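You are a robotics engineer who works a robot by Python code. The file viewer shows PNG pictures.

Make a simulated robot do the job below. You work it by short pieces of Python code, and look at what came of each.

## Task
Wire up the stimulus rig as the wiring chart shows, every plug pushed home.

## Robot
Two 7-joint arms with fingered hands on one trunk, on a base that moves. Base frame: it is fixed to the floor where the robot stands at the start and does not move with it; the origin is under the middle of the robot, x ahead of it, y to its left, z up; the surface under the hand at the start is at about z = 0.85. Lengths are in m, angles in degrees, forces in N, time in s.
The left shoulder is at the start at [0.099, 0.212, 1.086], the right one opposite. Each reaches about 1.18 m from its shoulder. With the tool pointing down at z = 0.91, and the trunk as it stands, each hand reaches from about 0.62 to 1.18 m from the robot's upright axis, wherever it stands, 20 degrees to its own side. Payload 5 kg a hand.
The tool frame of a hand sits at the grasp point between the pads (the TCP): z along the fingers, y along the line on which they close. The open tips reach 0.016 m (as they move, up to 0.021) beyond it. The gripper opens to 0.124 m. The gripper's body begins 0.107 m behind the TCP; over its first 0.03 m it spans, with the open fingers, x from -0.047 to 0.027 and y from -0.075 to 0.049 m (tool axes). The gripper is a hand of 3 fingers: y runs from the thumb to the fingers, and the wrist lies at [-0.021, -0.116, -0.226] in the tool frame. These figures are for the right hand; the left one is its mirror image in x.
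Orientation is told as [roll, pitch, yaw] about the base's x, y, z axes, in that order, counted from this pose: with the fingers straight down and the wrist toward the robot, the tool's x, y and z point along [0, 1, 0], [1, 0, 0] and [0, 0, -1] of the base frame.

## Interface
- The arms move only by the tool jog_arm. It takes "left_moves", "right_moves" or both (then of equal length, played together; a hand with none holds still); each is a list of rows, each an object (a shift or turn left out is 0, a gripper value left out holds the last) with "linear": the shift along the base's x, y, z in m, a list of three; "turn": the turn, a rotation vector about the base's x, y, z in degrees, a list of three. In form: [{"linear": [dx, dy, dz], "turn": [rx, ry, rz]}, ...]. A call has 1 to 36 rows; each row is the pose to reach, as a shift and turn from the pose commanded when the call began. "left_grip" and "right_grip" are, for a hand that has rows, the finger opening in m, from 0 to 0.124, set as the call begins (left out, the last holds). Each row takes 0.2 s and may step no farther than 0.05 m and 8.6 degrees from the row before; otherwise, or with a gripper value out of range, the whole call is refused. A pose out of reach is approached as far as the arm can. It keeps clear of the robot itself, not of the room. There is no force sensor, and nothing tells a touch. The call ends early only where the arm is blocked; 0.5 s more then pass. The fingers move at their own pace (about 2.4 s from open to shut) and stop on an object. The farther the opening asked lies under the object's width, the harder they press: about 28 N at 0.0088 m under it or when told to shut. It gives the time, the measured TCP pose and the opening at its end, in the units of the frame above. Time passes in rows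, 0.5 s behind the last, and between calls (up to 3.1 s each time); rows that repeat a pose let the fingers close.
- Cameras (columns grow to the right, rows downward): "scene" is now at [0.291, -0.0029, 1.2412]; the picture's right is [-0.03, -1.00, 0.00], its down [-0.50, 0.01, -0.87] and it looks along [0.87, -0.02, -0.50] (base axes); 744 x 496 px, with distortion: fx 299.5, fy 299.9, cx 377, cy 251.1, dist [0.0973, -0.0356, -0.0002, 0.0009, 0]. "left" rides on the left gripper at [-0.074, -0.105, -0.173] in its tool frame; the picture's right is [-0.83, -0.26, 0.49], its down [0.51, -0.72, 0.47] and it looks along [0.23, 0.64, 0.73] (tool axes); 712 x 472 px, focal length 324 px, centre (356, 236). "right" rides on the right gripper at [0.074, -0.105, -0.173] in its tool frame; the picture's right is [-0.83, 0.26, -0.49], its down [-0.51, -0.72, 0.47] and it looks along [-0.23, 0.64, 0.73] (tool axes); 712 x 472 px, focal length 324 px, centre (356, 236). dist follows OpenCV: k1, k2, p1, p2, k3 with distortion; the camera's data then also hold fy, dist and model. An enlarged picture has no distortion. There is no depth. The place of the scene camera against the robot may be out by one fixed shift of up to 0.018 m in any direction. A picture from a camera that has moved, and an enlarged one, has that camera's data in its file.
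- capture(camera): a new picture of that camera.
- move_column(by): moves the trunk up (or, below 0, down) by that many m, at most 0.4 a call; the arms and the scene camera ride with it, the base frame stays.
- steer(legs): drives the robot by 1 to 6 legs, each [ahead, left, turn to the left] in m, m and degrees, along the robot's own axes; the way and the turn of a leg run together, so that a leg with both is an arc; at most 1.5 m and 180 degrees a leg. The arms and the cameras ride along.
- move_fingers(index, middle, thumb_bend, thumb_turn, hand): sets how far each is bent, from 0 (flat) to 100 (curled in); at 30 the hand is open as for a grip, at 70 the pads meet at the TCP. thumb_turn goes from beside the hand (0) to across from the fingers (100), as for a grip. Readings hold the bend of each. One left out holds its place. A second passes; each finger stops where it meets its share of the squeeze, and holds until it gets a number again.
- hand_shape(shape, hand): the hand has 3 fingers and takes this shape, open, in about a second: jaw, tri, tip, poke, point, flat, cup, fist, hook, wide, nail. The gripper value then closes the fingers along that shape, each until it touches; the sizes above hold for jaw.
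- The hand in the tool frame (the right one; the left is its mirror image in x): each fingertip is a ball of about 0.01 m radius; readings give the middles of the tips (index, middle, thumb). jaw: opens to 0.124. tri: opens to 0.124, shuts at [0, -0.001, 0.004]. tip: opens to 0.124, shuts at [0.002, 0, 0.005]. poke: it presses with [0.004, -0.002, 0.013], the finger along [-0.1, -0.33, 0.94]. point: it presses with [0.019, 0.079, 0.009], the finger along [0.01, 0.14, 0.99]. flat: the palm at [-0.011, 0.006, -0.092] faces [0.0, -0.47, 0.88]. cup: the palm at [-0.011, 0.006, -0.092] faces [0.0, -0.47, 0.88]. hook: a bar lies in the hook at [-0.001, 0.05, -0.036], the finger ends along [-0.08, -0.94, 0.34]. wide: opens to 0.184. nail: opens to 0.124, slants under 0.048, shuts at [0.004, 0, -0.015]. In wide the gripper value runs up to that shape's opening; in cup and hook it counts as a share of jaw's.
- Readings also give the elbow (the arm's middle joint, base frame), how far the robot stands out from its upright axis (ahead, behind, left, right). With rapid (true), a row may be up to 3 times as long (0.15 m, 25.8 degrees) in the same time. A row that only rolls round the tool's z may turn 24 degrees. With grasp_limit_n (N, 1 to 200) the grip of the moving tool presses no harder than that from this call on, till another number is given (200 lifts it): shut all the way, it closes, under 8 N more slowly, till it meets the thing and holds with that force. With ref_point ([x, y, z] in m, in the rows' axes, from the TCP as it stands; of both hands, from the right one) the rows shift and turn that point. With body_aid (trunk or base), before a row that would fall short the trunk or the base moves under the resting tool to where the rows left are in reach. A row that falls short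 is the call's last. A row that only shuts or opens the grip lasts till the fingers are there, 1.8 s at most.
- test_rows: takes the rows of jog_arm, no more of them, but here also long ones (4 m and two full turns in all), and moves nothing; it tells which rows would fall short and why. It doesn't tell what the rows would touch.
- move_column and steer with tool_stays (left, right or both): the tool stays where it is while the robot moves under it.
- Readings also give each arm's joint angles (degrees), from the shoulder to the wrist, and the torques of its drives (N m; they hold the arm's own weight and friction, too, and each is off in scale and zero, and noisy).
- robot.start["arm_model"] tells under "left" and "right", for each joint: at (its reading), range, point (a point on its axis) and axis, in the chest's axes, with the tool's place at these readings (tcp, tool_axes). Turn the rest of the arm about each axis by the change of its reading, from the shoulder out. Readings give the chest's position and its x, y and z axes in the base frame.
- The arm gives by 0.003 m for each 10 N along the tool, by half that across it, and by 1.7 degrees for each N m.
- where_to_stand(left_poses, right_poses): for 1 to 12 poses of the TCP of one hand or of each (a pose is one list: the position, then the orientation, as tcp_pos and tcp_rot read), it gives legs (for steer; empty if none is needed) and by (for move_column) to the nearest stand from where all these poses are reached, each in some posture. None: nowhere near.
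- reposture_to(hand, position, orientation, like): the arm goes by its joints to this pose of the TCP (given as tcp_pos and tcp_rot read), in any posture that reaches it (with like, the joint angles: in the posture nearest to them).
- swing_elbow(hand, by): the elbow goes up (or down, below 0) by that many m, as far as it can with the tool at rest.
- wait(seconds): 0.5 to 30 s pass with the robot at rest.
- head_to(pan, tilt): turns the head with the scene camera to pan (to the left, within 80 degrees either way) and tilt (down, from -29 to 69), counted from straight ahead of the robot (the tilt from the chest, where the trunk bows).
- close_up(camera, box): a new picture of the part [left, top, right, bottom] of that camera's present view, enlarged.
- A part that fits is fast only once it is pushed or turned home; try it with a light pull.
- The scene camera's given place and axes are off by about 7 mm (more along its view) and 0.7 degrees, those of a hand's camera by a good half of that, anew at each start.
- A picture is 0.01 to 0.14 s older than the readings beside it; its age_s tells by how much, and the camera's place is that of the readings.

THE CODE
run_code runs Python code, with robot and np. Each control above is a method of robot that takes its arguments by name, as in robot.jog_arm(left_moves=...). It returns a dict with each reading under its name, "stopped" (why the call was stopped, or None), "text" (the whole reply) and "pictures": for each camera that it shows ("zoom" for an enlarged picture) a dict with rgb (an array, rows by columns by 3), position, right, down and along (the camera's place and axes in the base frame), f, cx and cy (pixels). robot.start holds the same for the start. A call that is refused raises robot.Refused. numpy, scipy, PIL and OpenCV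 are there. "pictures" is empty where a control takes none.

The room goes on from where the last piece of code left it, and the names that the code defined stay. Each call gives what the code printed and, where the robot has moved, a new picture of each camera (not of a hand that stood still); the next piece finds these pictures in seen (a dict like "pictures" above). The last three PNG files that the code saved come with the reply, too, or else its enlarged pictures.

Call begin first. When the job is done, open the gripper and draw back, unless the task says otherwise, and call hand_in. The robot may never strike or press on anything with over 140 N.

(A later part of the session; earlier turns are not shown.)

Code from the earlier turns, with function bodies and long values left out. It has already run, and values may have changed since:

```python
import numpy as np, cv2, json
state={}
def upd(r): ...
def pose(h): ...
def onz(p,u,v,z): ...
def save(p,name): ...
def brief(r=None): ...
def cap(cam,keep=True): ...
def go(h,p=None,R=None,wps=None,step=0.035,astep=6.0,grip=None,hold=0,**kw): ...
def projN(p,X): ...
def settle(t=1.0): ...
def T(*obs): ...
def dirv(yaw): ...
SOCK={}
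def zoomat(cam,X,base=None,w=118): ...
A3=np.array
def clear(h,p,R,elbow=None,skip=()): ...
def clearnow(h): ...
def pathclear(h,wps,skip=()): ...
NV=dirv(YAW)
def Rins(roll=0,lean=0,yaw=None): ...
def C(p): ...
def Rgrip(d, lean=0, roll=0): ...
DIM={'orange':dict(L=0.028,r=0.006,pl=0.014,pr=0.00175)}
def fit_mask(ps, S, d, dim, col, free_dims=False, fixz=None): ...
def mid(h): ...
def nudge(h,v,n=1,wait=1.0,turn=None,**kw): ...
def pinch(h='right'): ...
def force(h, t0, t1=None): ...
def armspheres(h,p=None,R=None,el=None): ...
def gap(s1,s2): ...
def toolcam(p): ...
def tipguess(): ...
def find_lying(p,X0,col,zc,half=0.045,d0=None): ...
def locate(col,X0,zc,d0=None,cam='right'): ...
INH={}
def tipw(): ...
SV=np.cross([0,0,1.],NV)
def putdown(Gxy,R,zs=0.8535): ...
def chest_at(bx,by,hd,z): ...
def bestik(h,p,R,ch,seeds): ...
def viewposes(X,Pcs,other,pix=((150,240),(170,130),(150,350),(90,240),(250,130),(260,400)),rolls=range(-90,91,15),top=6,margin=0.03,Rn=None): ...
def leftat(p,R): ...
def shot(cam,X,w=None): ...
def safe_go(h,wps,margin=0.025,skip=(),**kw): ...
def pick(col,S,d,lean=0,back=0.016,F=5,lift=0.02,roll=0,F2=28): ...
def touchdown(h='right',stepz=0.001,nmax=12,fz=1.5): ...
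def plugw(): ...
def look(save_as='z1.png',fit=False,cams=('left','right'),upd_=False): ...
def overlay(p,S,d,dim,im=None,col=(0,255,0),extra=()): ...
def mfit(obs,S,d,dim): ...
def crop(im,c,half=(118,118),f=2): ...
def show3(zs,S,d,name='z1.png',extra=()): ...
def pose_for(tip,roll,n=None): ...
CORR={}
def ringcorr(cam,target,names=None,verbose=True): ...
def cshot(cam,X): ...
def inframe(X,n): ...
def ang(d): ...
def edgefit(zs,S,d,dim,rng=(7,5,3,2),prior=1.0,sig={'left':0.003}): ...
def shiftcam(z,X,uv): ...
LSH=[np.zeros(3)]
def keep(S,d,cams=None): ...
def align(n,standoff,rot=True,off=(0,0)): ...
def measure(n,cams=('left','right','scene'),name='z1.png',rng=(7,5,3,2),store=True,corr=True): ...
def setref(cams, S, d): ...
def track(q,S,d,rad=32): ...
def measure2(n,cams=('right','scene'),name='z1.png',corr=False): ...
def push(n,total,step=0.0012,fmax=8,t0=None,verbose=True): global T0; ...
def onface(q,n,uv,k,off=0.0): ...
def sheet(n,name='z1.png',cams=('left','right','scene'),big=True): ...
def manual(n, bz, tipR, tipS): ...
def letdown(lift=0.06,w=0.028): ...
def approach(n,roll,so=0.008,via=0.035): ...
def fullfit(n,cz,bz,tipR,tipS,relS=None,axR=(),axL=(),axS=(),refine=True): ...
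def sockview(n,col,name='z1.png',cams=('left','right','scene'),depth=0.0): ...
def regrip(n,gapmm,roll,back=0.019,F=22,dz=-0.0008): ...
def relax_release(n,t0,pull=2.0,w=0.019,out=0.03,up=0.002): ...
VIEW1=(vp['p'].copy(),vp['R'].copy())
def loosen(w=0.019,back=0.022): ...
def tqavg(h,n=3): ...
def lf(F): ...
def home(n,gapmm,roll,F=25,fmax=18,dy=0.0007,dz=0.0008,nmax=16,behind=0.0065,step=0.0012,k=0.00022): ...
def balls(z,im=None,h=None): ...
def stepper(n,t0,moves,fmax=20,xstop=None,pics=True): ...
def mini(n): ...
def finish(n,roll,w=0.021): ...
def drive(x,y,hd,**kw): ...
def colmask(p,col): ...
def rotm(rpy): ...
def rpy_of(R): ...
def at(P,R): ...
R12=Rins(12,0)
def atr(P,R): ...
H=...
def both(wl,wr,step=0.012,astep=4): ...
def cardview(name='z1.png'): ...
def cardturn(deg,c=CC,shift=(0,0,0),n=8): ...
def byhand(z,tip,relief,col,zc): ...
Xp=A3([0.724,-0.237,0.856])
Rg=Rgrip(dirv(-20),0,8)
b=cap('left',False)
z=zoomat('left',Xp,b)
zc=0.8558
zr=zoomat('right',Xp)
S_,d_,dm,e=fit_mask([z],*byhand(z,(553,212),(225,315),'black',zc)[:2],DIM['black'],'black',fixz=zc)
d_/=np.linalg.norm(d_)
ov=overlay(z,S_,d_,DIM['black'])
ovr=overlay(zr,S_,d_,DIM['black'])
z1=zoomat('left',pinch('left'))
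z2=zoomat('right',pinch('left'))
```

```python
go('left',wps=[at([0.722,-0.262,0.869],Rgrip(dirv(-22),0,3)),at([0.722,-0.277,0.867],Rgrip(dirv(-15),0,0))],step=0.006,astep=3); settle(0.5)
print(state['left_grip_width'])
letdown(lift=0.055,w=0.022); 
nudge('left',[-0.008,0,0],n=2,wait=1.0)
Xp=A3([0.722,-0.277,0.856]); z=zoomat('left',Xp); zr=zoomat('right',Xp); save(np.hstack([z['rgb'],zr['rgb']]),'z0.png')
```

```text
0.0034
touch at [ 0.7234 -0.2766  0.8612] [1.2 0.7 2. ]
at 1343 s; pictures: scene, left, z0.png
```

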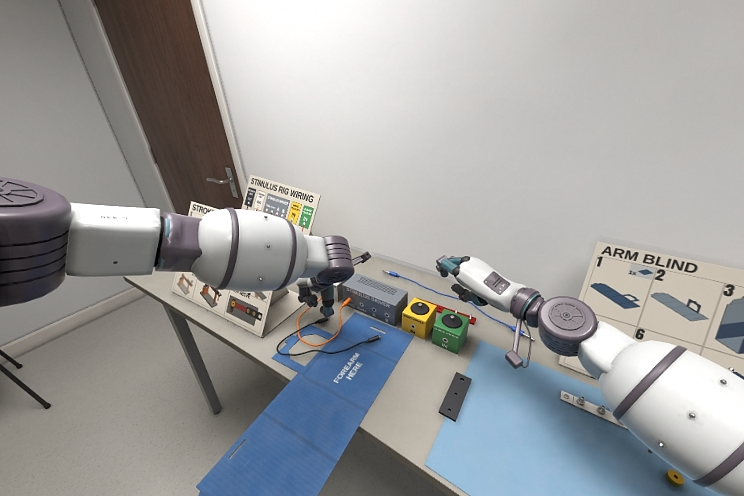

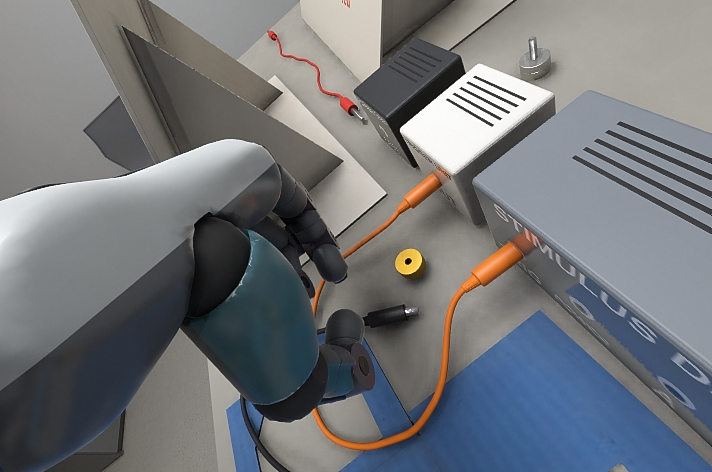

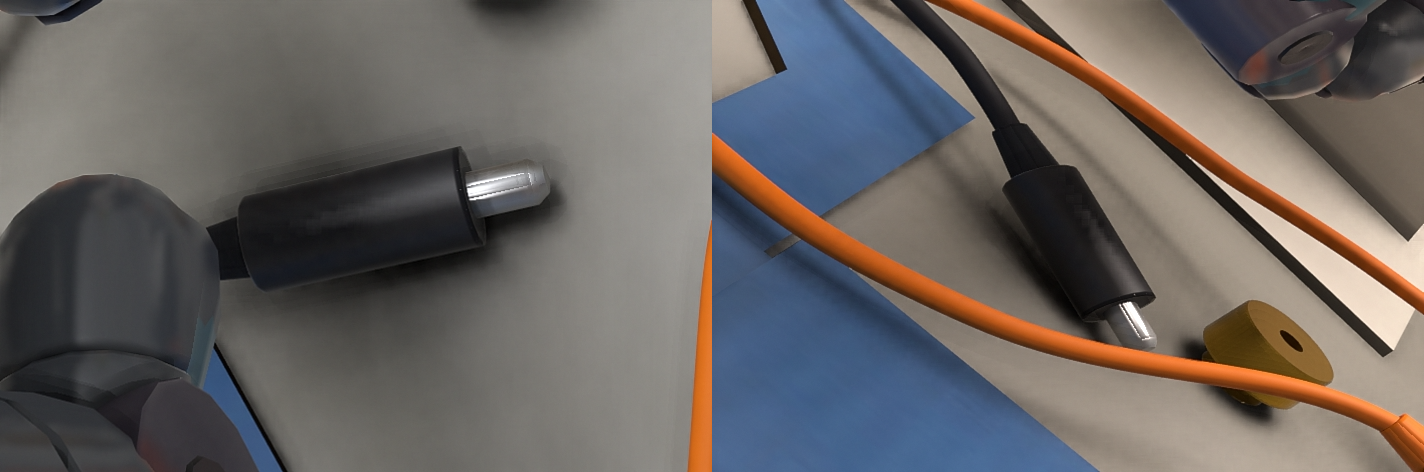

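```python
S_,d_,dm,e=fit_mask([z],*byhand(z,(547,181),(190,256),'black',zc)[:2],DIM['black'],'black',fixz=zc); d_[2]=0; d_/=np.linalg.norm(d_); print(S_,np.degrees(np.arctan2(d_[1],d_[0])),e)
save(np.hstack([overlay(z,S_,d_,DIM['black']),overlay(zr,S_,d_,DIM['black'])]),'z0.png')
b=cap('left',False); KN,e=T((b,409,261),(zr,1291-712,341)); print('knob top',KN,e)
G=S_-d_*0.017; nn=np.cross([0,0,1],d_)
for s in (0.02,0.03,0.04,0.05,0.06): print(s,np.round(G+nn*s,3),round(np.linalg.norm((G+nn*s-KN)[:2]),4))
```

```text
len 0.0478 want 0.047 [ 0.7362 -0.283   0.8558] yaw -31.0
[ 0.7351 -0.2829  0.8558] -31.03302275429173 0.14786933153762027
knob top [ 0.7625 -0.2556  0.8615] [0.3 0.3]
0.02 [ 0.731 -0.257  0.856] 0.0317
0.03 [ 0.736 -0.248  0.856] 0.0275
0.04 [ 0.741 -0.24   0.856] 0.0266
0.05 [ 0.746 -0.231  0.856] 0.0292
0.06 [ 0.751 -0.223  0.856] 0.0347
at 1343 s; pictures: z0.png
```

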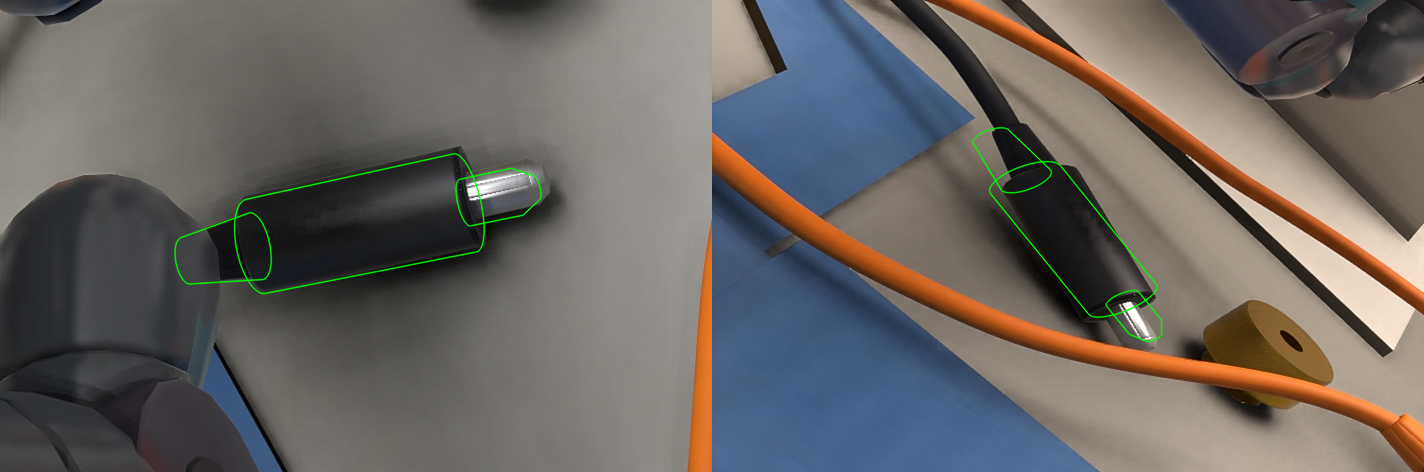

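```python
S2,d2,dm,e=fit_mask([z,zr],S_,d_,DIM['black'],'black'); print(S2,d2,np.degrees(np.arctan2(d2[1],d2[0])),e)
save(np.hstack([overlay(z,S2,d2,DIM['black']),overlay(zr,S2,d2,DIM['black'])]),'z1.png')
dh=d2.copy(); dh[2]=0; dh/=np.linalg.norm(dh)
assert np.linalg.norm(S2-S_)<0.003 and dh@d_>0.98
S3=S2.copy(); S3[2]=zc
pick('black',S3,dh,back=0.017,F=5,F2=None,lift=0.021,roll=0)
z1=zoomat('left',pinch('left')); z2=zoomat('right',pinch('left')); save(np.hstack([z1['rgb'],z2['rgb']]),'z0.png')
```

```text
[ 0.7349 -0.2832  0.8577] [ 0.8461 -0.526   0.087 ] -31.86750043162983 0.701652859993605
touch at [ 0.7202 -0.2733  0.8608] [-0.5 -0.4  1.6]
width 0.0066 in hand [-0.0218 -0.0019 -0.0107] [-1.      0.0023 -0.0052]
at 1358 s; pictures: scene, left, z1.png, z0.png
```

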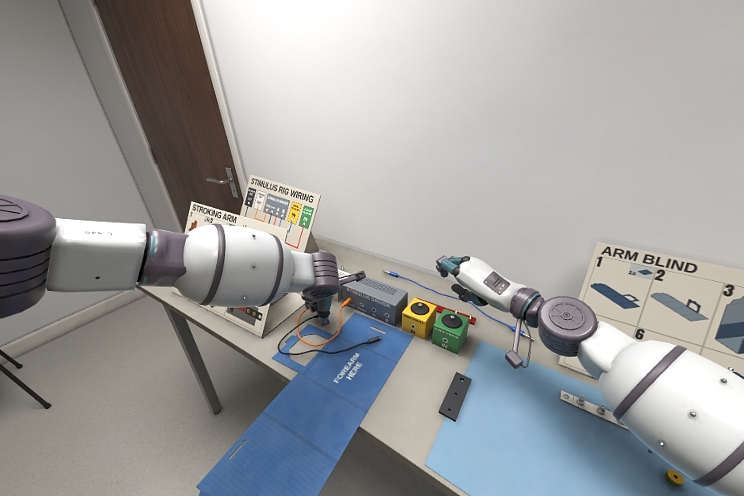

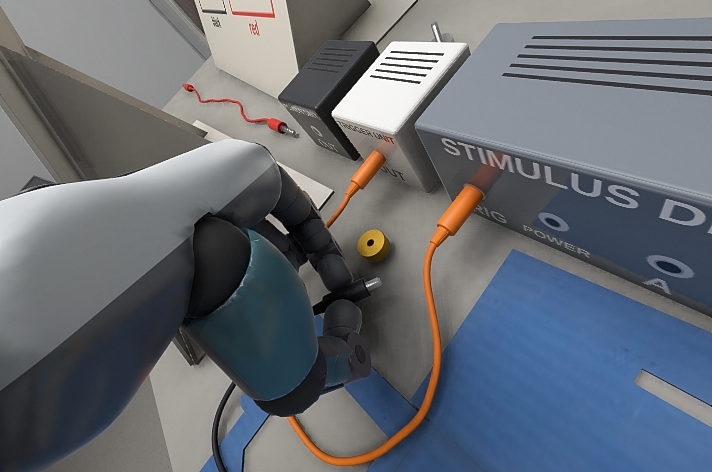

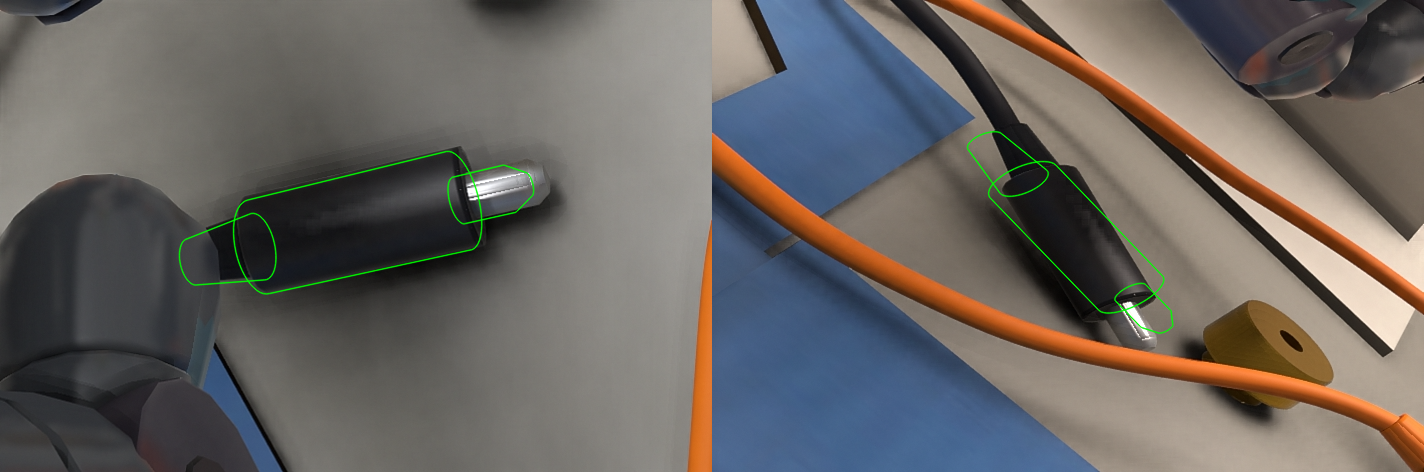

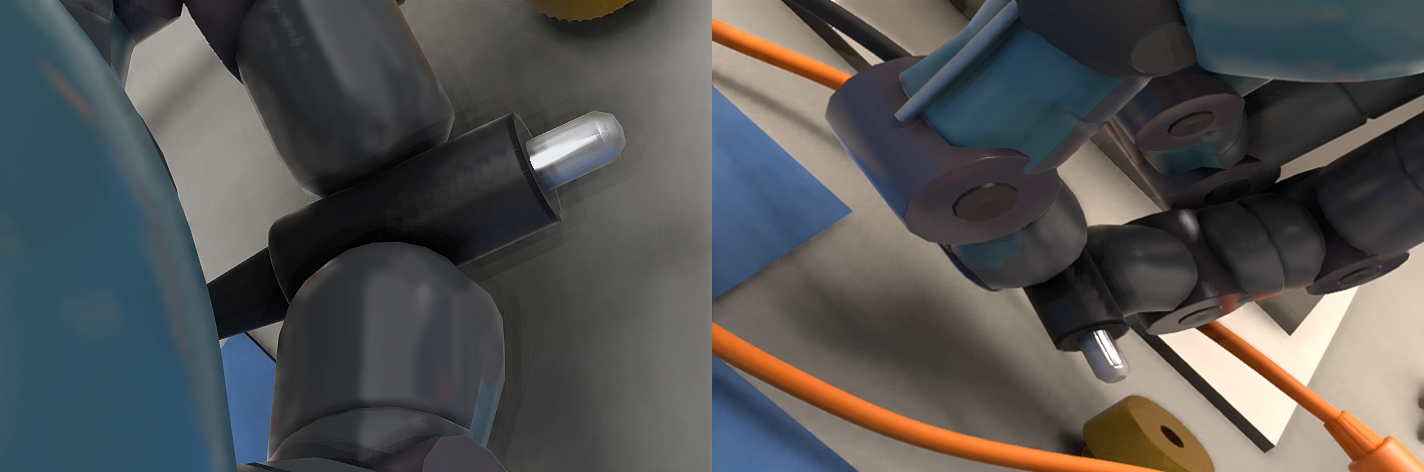

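```python
INH['s']=INH['s']+A3([-0.001,0,0.001])
p2,R2=pose_for(SOCK['pout']-NV*0.009,12)
wl=[at([0.735,-0.26,0.90],Rins(8,0,-15)),at([0.765,-0.225,0.91],R12),at([0.783,-0.17,0.908],R12),at([0.788,-0.145,0.895],R12),(p2,R2)]
wr=[(VIEW1[0]+A3([0.008,0.09,0]),VIEW1[1])]
print(pathclear('left',wl,skip=('table',)),pathclear('right',wr))
both(wl,wr,step=0.008,astep=3); settle(2); brief(); print(clearnow('left'))
ringcorr('right','pout',verbose=False); ringcorr('scene','pout',verbose=False); print(CORR)
cz,bz=sheet('pout')
```

```text
(0.011, 'strokestrut', 5, [0.789, -0.134, 0.871]) (0.075, 'boxes', 2, [0.825, -0.581, 1.036])
gap 0.046 27
left [0.7888, -0.1334, 0.8716] [0.2, -12.3, 84.5] w 0.0066 nail q [106.9, 30.0, -118.0, 55.6, 53.3, -74.7, 111.7] elb [0.3537, -0.2729, 1.2545]
right [0.8333, -0.4831, 1.0386] [-36.6, -49.4, 93.8] w 0.0248 nail q [77.8, 29.5, -67.5, 86.0, 116.5, 0.3, -78.1] elb [0.5192, -1.1024, 1.0781]
t 1366.5 base [-0.0008, -0.8094, 15.1] chest [0.0334, -0.7993, 1.3089] trunk [-0.49, 0.073] out [0.977, 0.26, 0.514, 0.512]
{'strokestrut': (0.012, 5), 'boxes': (0.02, 3), 'table': (0.022, 2)}
{'right': array([ 0.0007, -0.0004, -0.    ]), 'scene': array([-0.0001,  0.0002,  0.    ]), 'left': array([-0.0002,  0.0013,  0.0001])}
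at 1366 s; pictures: scene, right, left, z1.png
```

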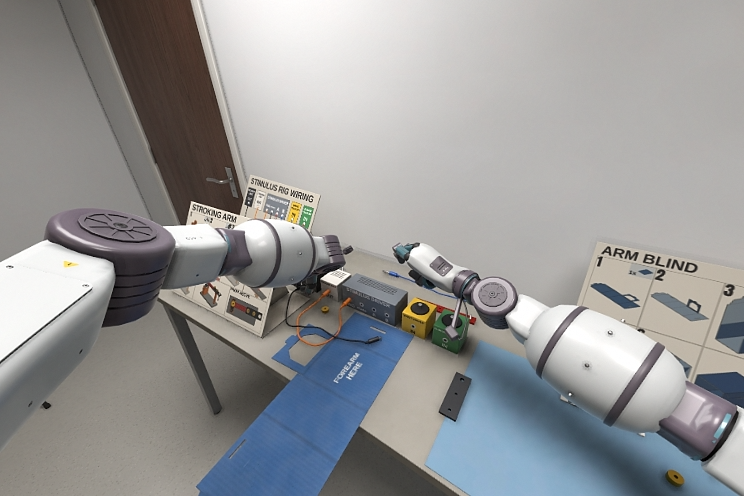

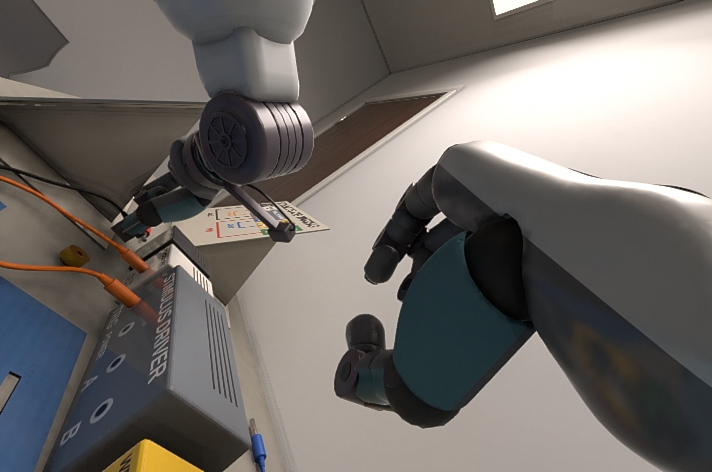

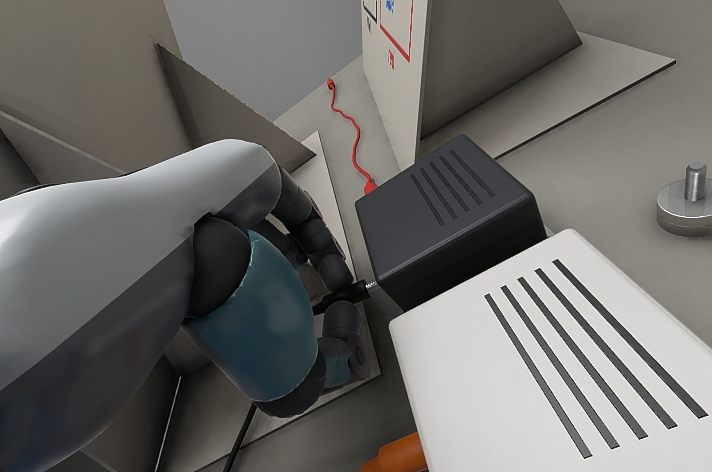

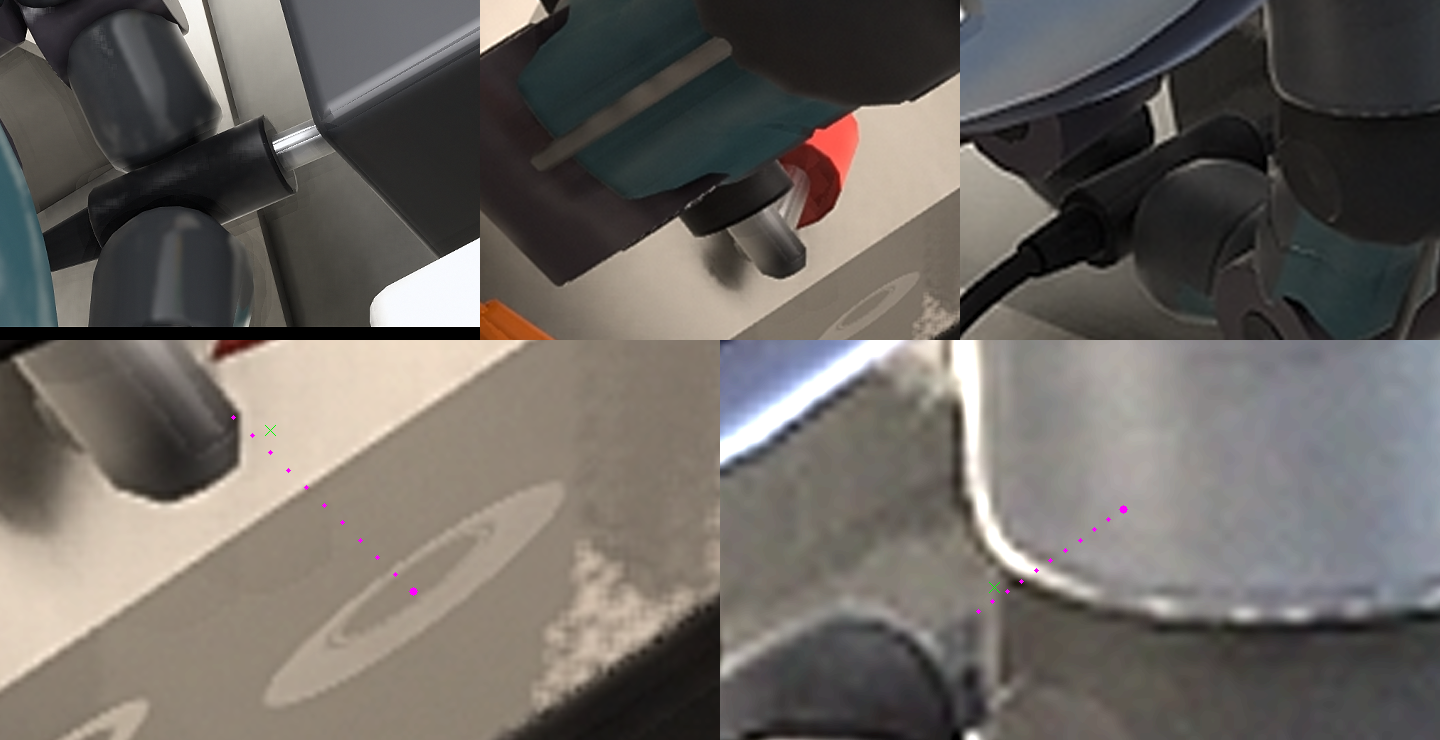

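```python
def fit2(n,cz,bz,tipR,axL,axR=(),relS=None,axS=(),refine=True):
    dim=DIM[INH['col']]; S,d=plugw(); tp=lambda k,uv:(uv[0]-480*k+0.5,uv[1]+60.5)
    obs=[(bz[0],dict(tip=(tipR[0]+.5,tipR[1]-339.5))),(cz[0],dict(ax=[tp(0,u) for u in axL])),(cz[1],dict(ax=[tp(1,u) for u in axR])),(cz[2],dict(ax=[tp(2,u) for u in axS],**({'rel':tp(2,relS)} if relS else {})))]
    S,d=mfit(obs,S,d,dim); print('manual',inframe(S+d*dim['pl'],n),ang(d)); cams=cz
    if refine:
        S,d,cams=edgefit([cz[0],cz[1],cz[2]],S,d,dim,rng=(3,2,2)); print('refined',inframe(S+d*dim['pl'],n),ang(d))
    keep(S,d); save(np.hstack([overlay(z,S,d,dim,extra=[SOCK[n]]) for z in cams])[60:400],'z0.png')
fit2('pout',cz,bz,(205,478),[(278,152),(320,137),(97,218)],axR=[(752,217)],relS=(1032,257))
```

```text
res [ 0.05  0.16 -0.02  0.22 -0.87 -0.   -0.66 -0.51]
manual [-8.7  -1.35 -2.2 ] [-3.  -7.4]
refined [-8.26 -0.77 -2.62] [-0.4 -8.4]
at 1366 s; pictures: z0.png
```

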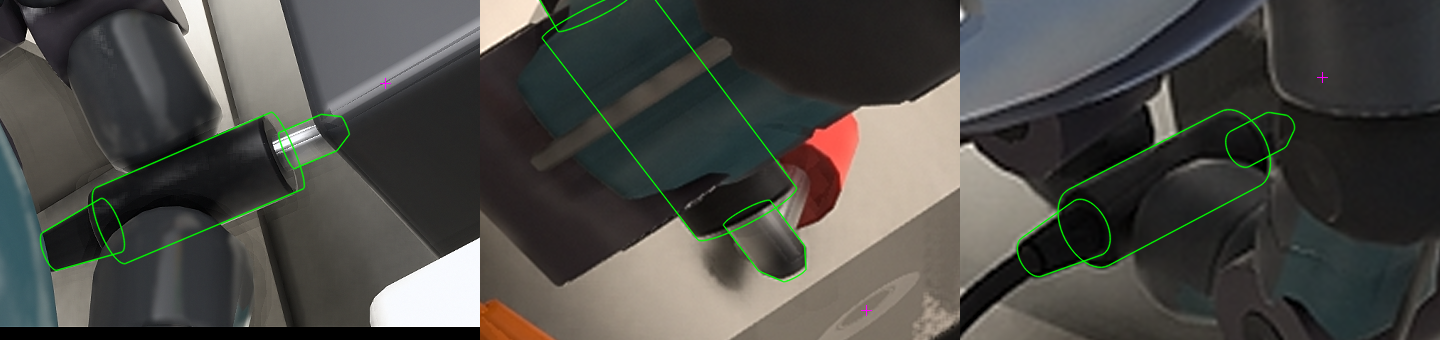

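```python
align('pout',0.003); print(clearnow('left'),state['left_grip_width'])
ringcorr('right','pout',verbose=False); ringcorr('scene','pout',verbose=False)
cz,bz=sheet('pout'); print(inframe(tipw(),'pout'),ang(plugw()[1]))
```

```text
{'strokestrut': (0.009, 5), 'boxes': (0.018, 0), 'table': (0.019, 2)} 0.0066
[-3.93 -0.05 -1.51] [-0.2 -0.2]
at 1370 s; pictures: scene, left, z1.png
```

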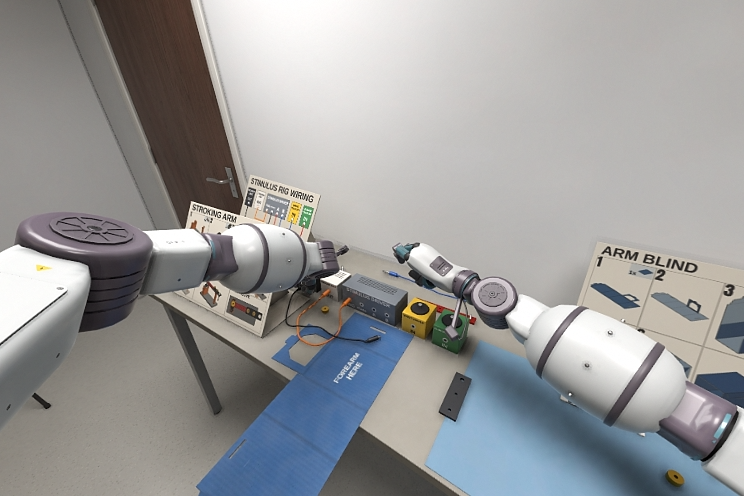

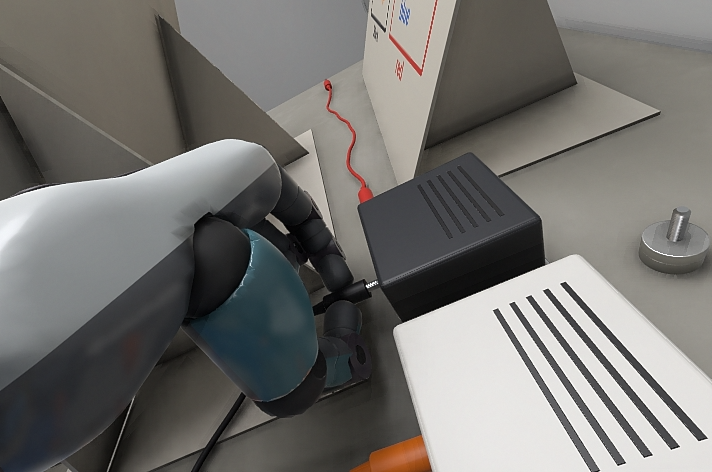

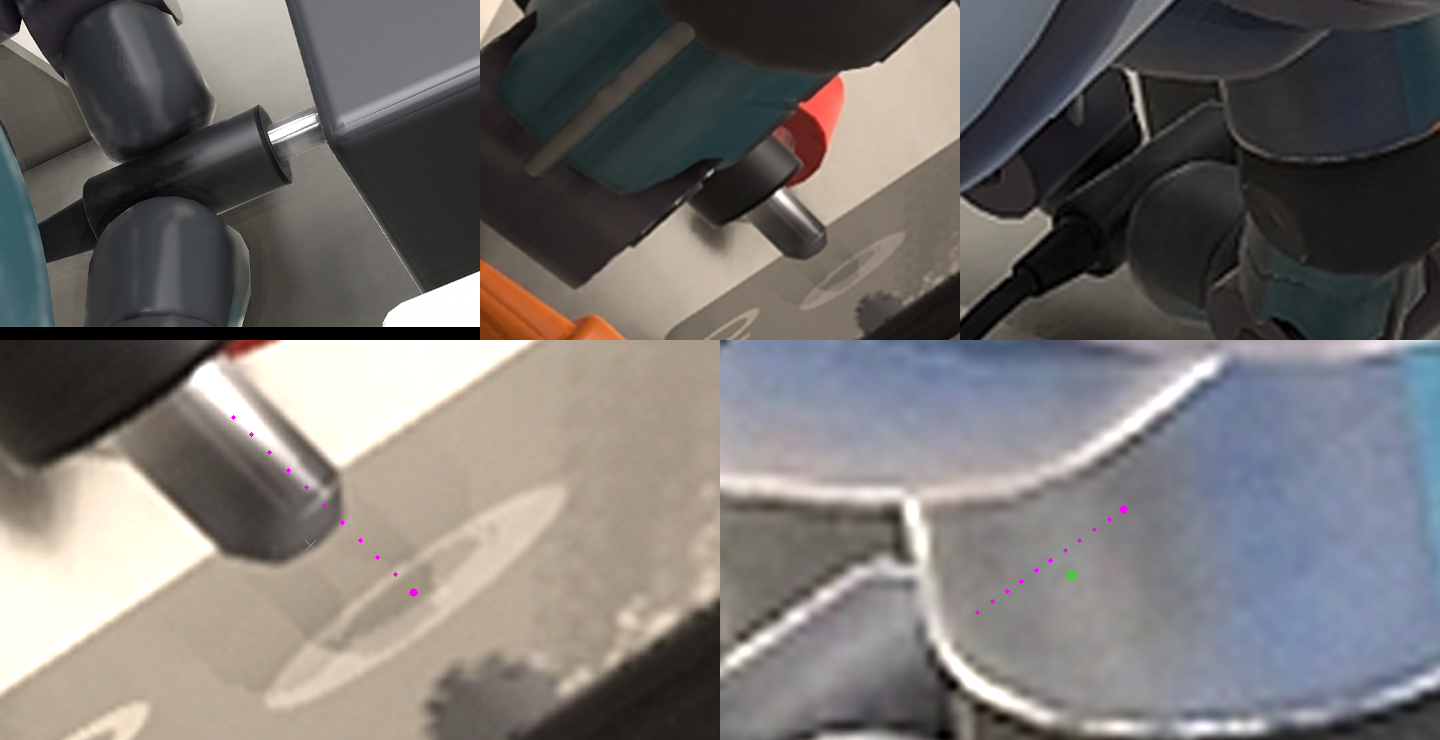

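```python
fit2('pout',cz,bz,(308,541),[(272,140),(318,124),(92,208)],axR=[(768,200)],relS=(1030,272))
align('pout',0.002,rot=False); cz,bz=sheet('pout'); print(inframe(tipw(),'pout'),ang(plugw()[1]),state['left_grip_width'])
```

```text
res [ 0.15 -0.05 -0.1   0.27 -0.82 -0.2  -0.67 -0.22]
manual [-3.97  0.57 -1.52] [ 0.  -1.8]
refined [-3.87  0.42 -1.62] [ 0.2 -1.9]
[-0.71  0.01  0.08] [ 0.2 -1.9] 0.0066
at 1372 s; pictures: scene, z0.png, z1.png
```

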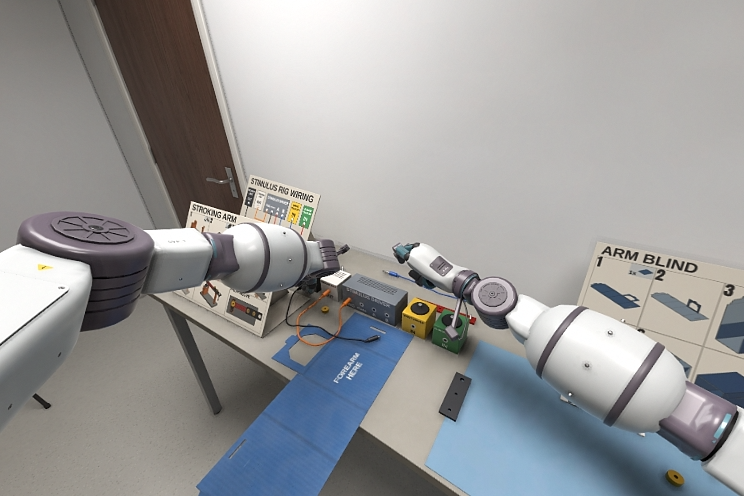

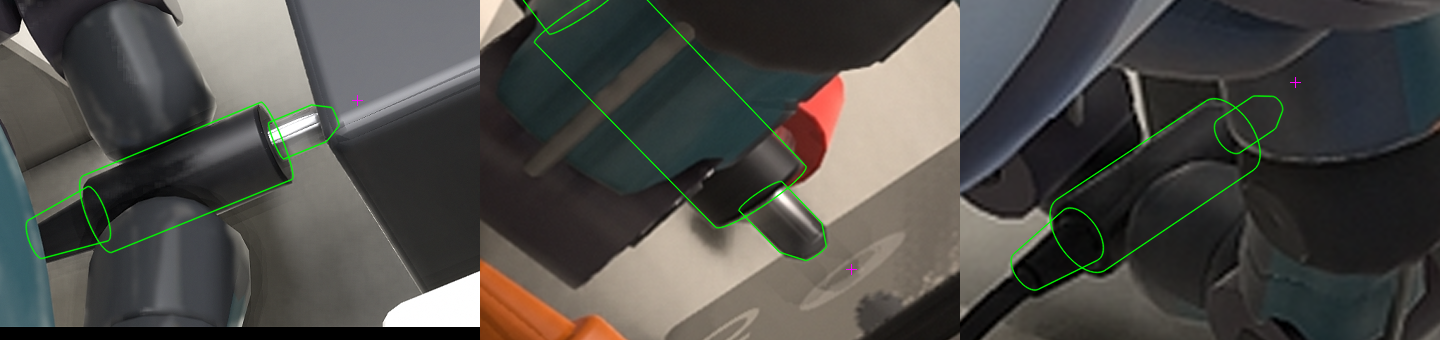

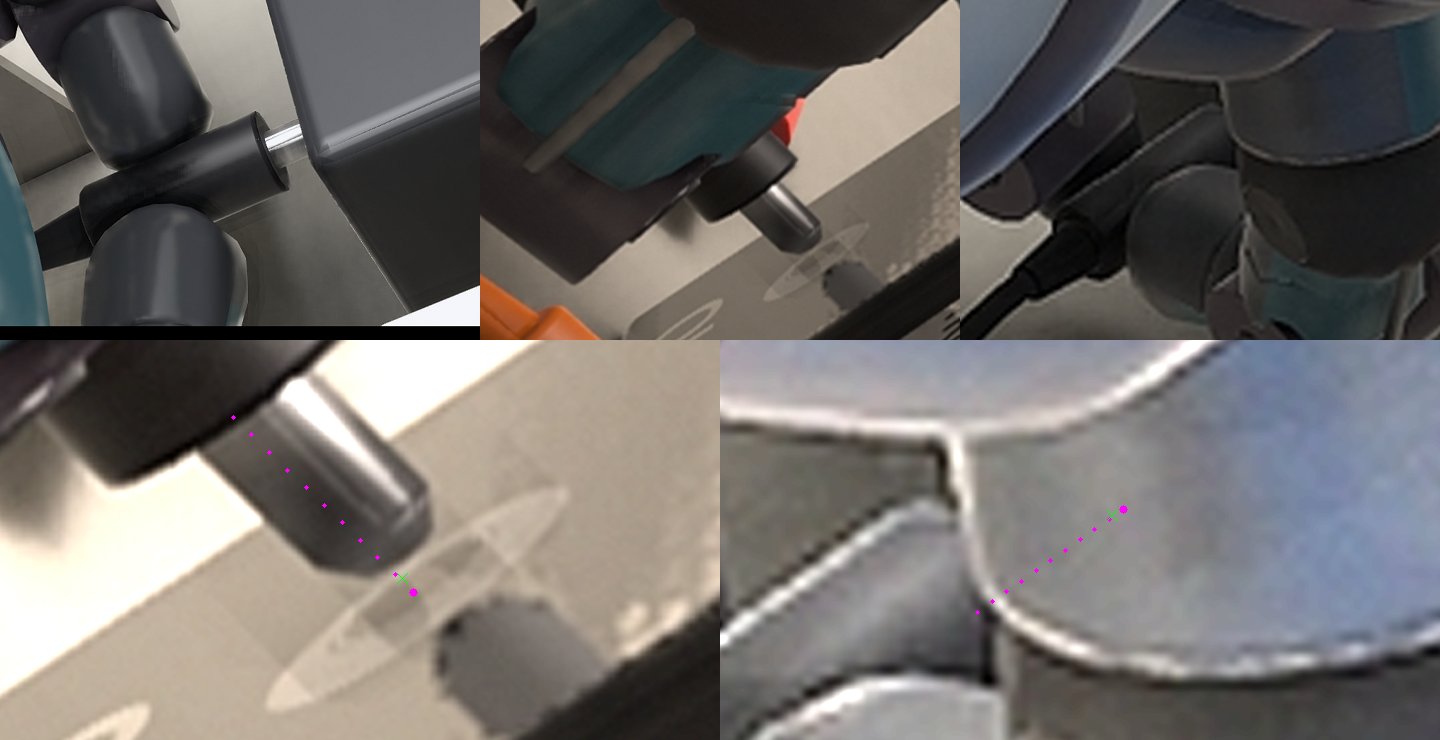

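```python
nudge(H,[0,0,-0.0006],wait=0.5)
push('pout',0.0096,step=0.0012,fmax=3.3)
cz,bz=sheet('pout'); print(state['left_grip_width'])
```

```text
0 tip [-0.5   0.93 -1.12] F [ 0.2  0.8 -1.9]
1 tip [ 0.74 -0.56 -0.12] F [ 0.   0.1 -0.4]
2 tip [ 1.7  -1.07 -0.92] F [-1.5 -1.7 -0.2]
3 tip [ 3.48  0.09 -0.37] F [-2.3 -1.1 -0.6]
4 tip [ 4.19 -0.05 -0.67] F [-1.1  1.7 -3.5]
5 tip [ 5.93  0.71 -0.27] F [-2.3  0.2 -1.4]
6 tip [5.19 0.04 0.33] F [-2.9 -0.1 -1.8]
7 tip [ 8.21  1.03 -0.07] F [-2.2  0.7 -2.4]
0.0066
at 1381 s; pictures: scene, left, z1.png
```

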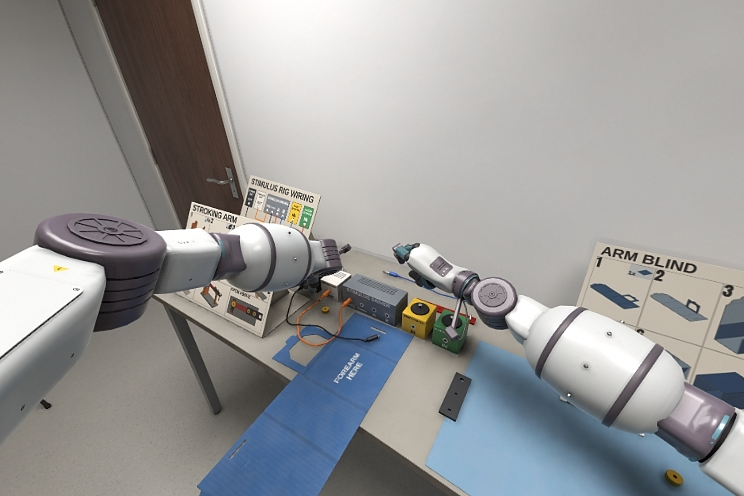

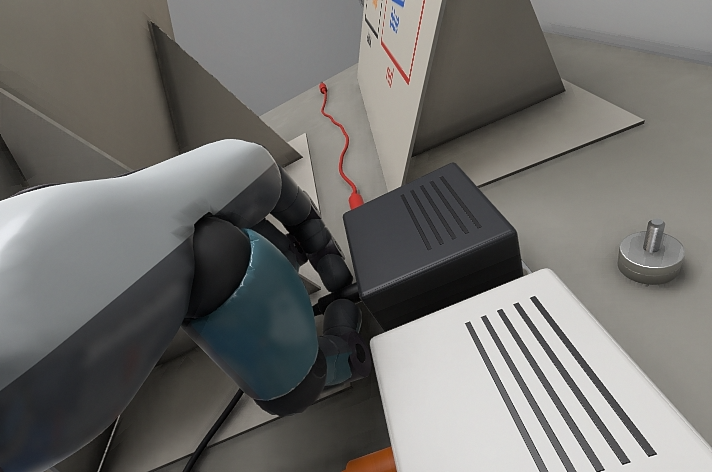

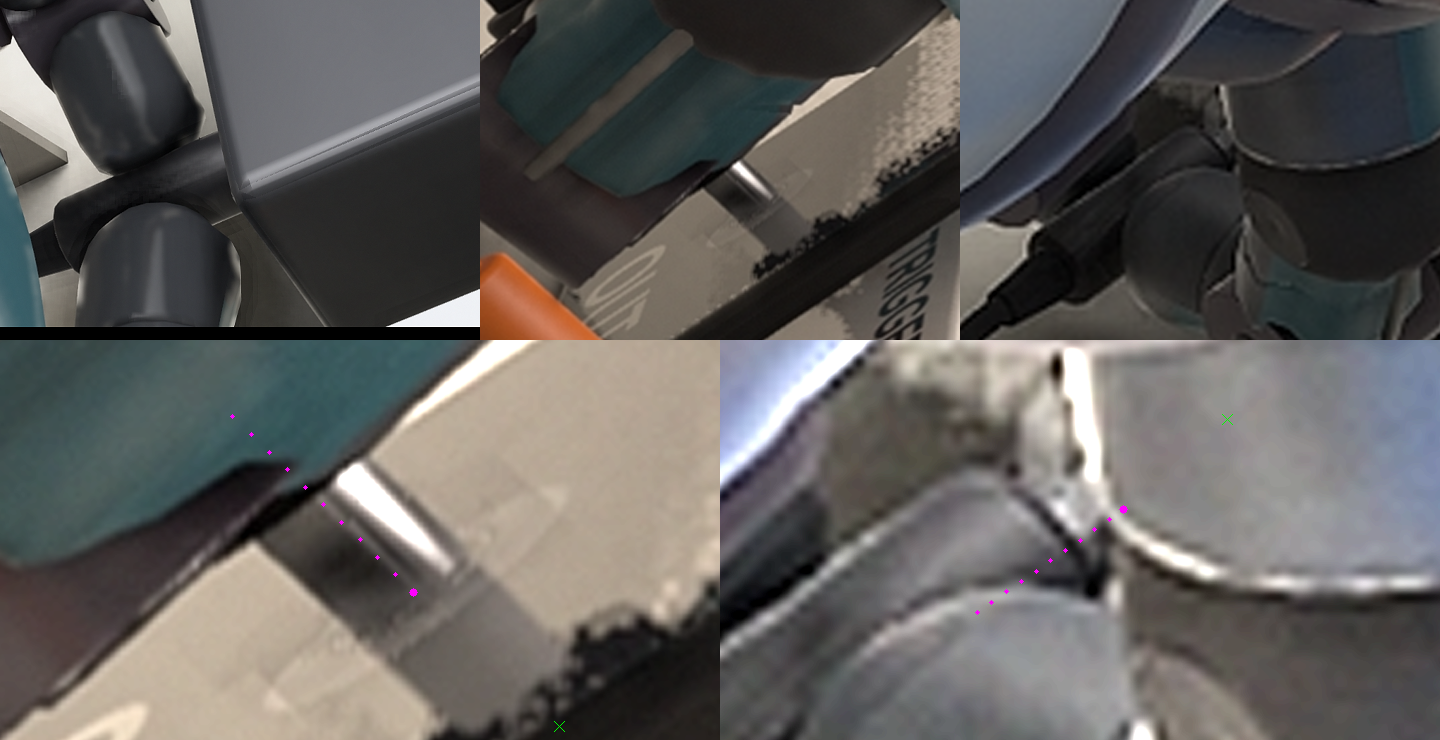

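```python
upd(robot.jog_arm(left_moves=[{}]*4,left_grip=0.016)); 
nudge(H,-NV*0.012,n=3,wait=0.5); print(inframe(pinch(H),'pout'),clearnow('left'))
sockview('pout','black',depth=-0.005)
```

```text
[-33.75   0.75   2.96] {'strokestrut': (0.009, 5), 'boxes': (0.018, 0), 'table': (0.019, 2)}
at 1384 s; pictures: scene, left, z1.png
```

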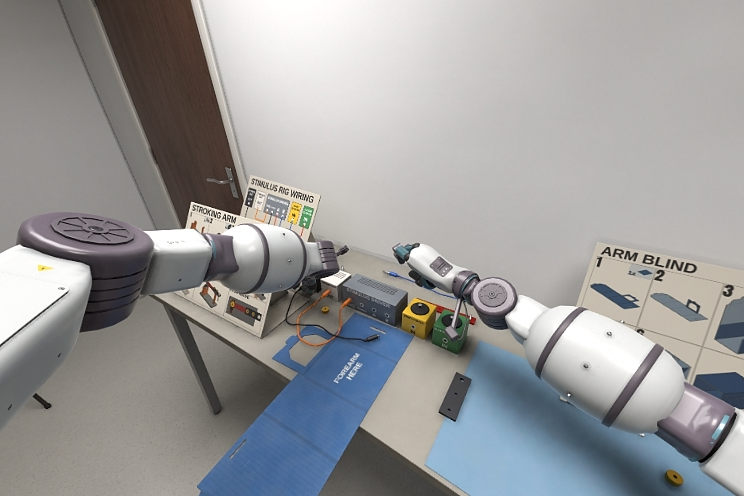

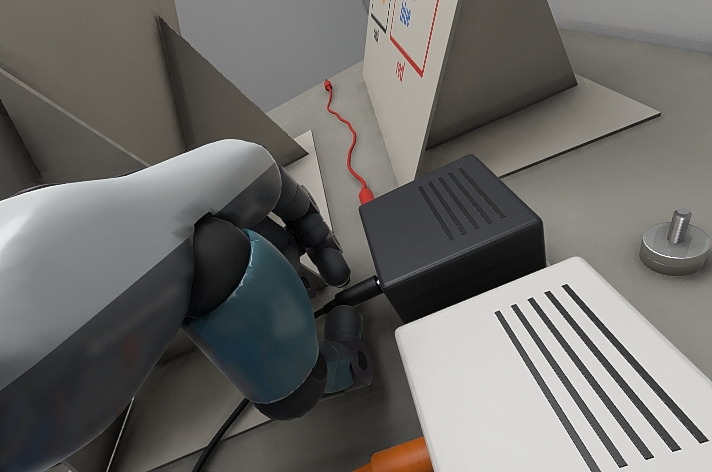

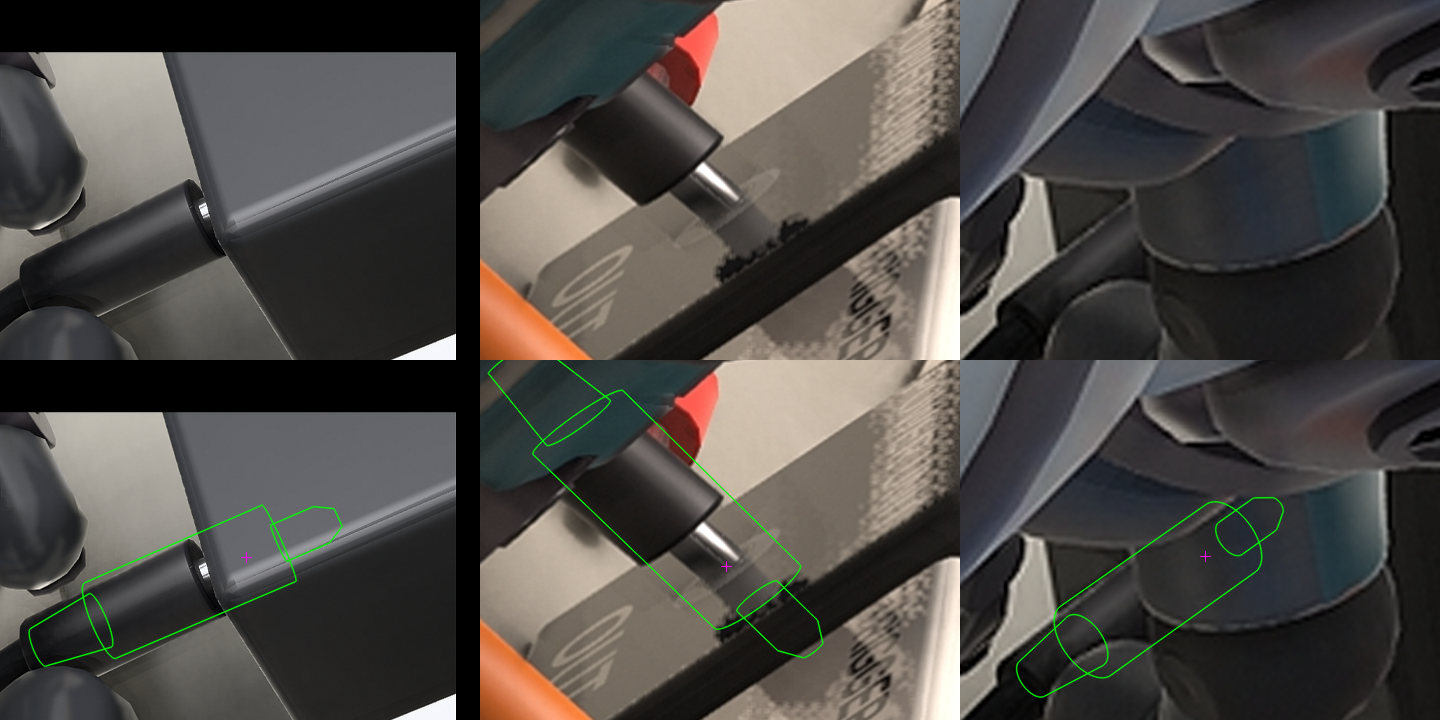

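```python
def sockfit(n,col,gap,pitch=4,yaw=0,cams=('left','right','scene')):
    CORR['left']=pose(H)[1]@LSH[0]; S=SOCK[n]-NV*gap; d=NV+A3([0,0,np.radians(pitch)])+SV*np.radians(yaw); d/=np.linalg.norm(d); S=SOCK[n]-d*gap
    zs=[cshot(c,S-d*0.018) for c in cams]; zs=[z for z in zs if z is not None]
    cz=show3(zs,S-d*0.012,d,name='_tmp.jpg')
    save(np.vstack([np.hstack([z['rgb'] for z in cz])[20:380],np.hstack([overlay(z,S,d,DIM[col],extra=[SOCK[n]]) for z in cz])[20:380]]),'z1.png'); return S,d
S_,d_=sockfit('pout','black',0.0058,pitch=5)
print(inframe(S_-d_*0.0345,'pout'))
for roll in (12,16):
    print(clear('left',*at(S_-d_*0.0345+A3([0,0,0.0015]),Rins(roll,0))))
```

```text
[-40.15  -0.    -3.5 ]
{'strokestrut': (0.008, 5), 'table': (0.015, 2), 'boxes': (0.023, 3)}
{'strokestrut': (0.011, 5), 'table': (0.012, 2), 'boxes': (0.023, 3)}
at 1384 s; pictures: z1.png
```

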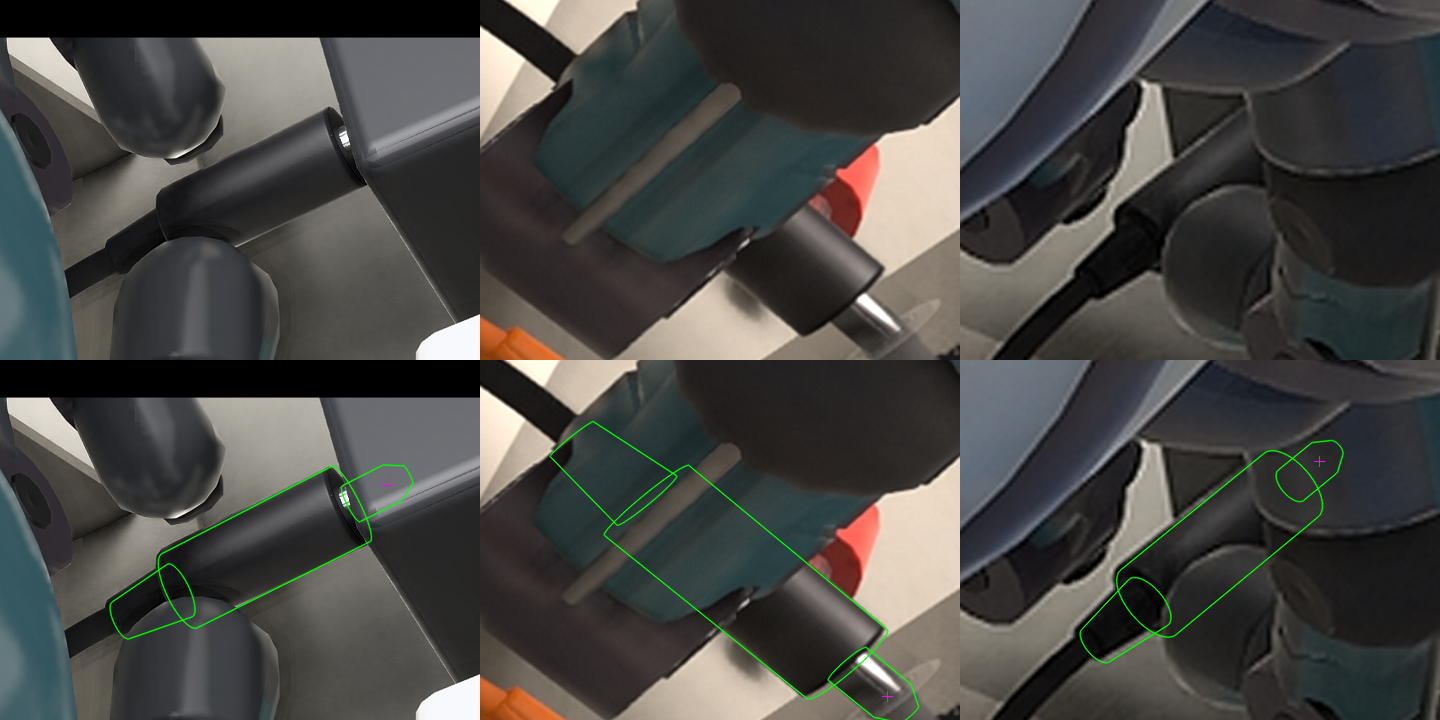

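```python
Rg=Rins(14,0); G=S_-d_*0.0348+SV*0.0013+A3([0,0,0.001])
go(H,G-Rg@mid(H),Rg,step=0.004,astep=2.5); settle(1.5); print(inframe(pinch(H),'pout'))
dv=G-pinch(H)
if np.linalg.norm(dv)>0.0012: nudge(H,dv*0.6,wait=1.0); print(inframe(pinch(H),'pout'))
t0=tqavg(H)
upd(robot.jog_arm(left_moves=[{}]*8,left_grip=0.0,grasp_limit_n=5)); settle(0.5)
print(state['left_grip_width'],inframe(pinch(H),'pout'),lf(force(H,t0,tqavg(H,2))))
nudge(H,A3([0,0,0.0033])+NV*0.0008,n=3,wait=0.5)
print(state['left_grip_width'],inframe(pinch(H),'pout'),lf(force(H,t0,tqavg(H,2))))
_=sockfit('pout','black',0.0058,pitch=0)
```

```text
[-40.49   1.56  -1.93]
0.0054 [-39.17   0.72  -0.31] [-1.4  0.9 -1.6]
0.0053 [-38.37   1.9    0.99] [-1.4  0.5 -1.2]
at 1395 s; pictures: scene, left, z1.png
```

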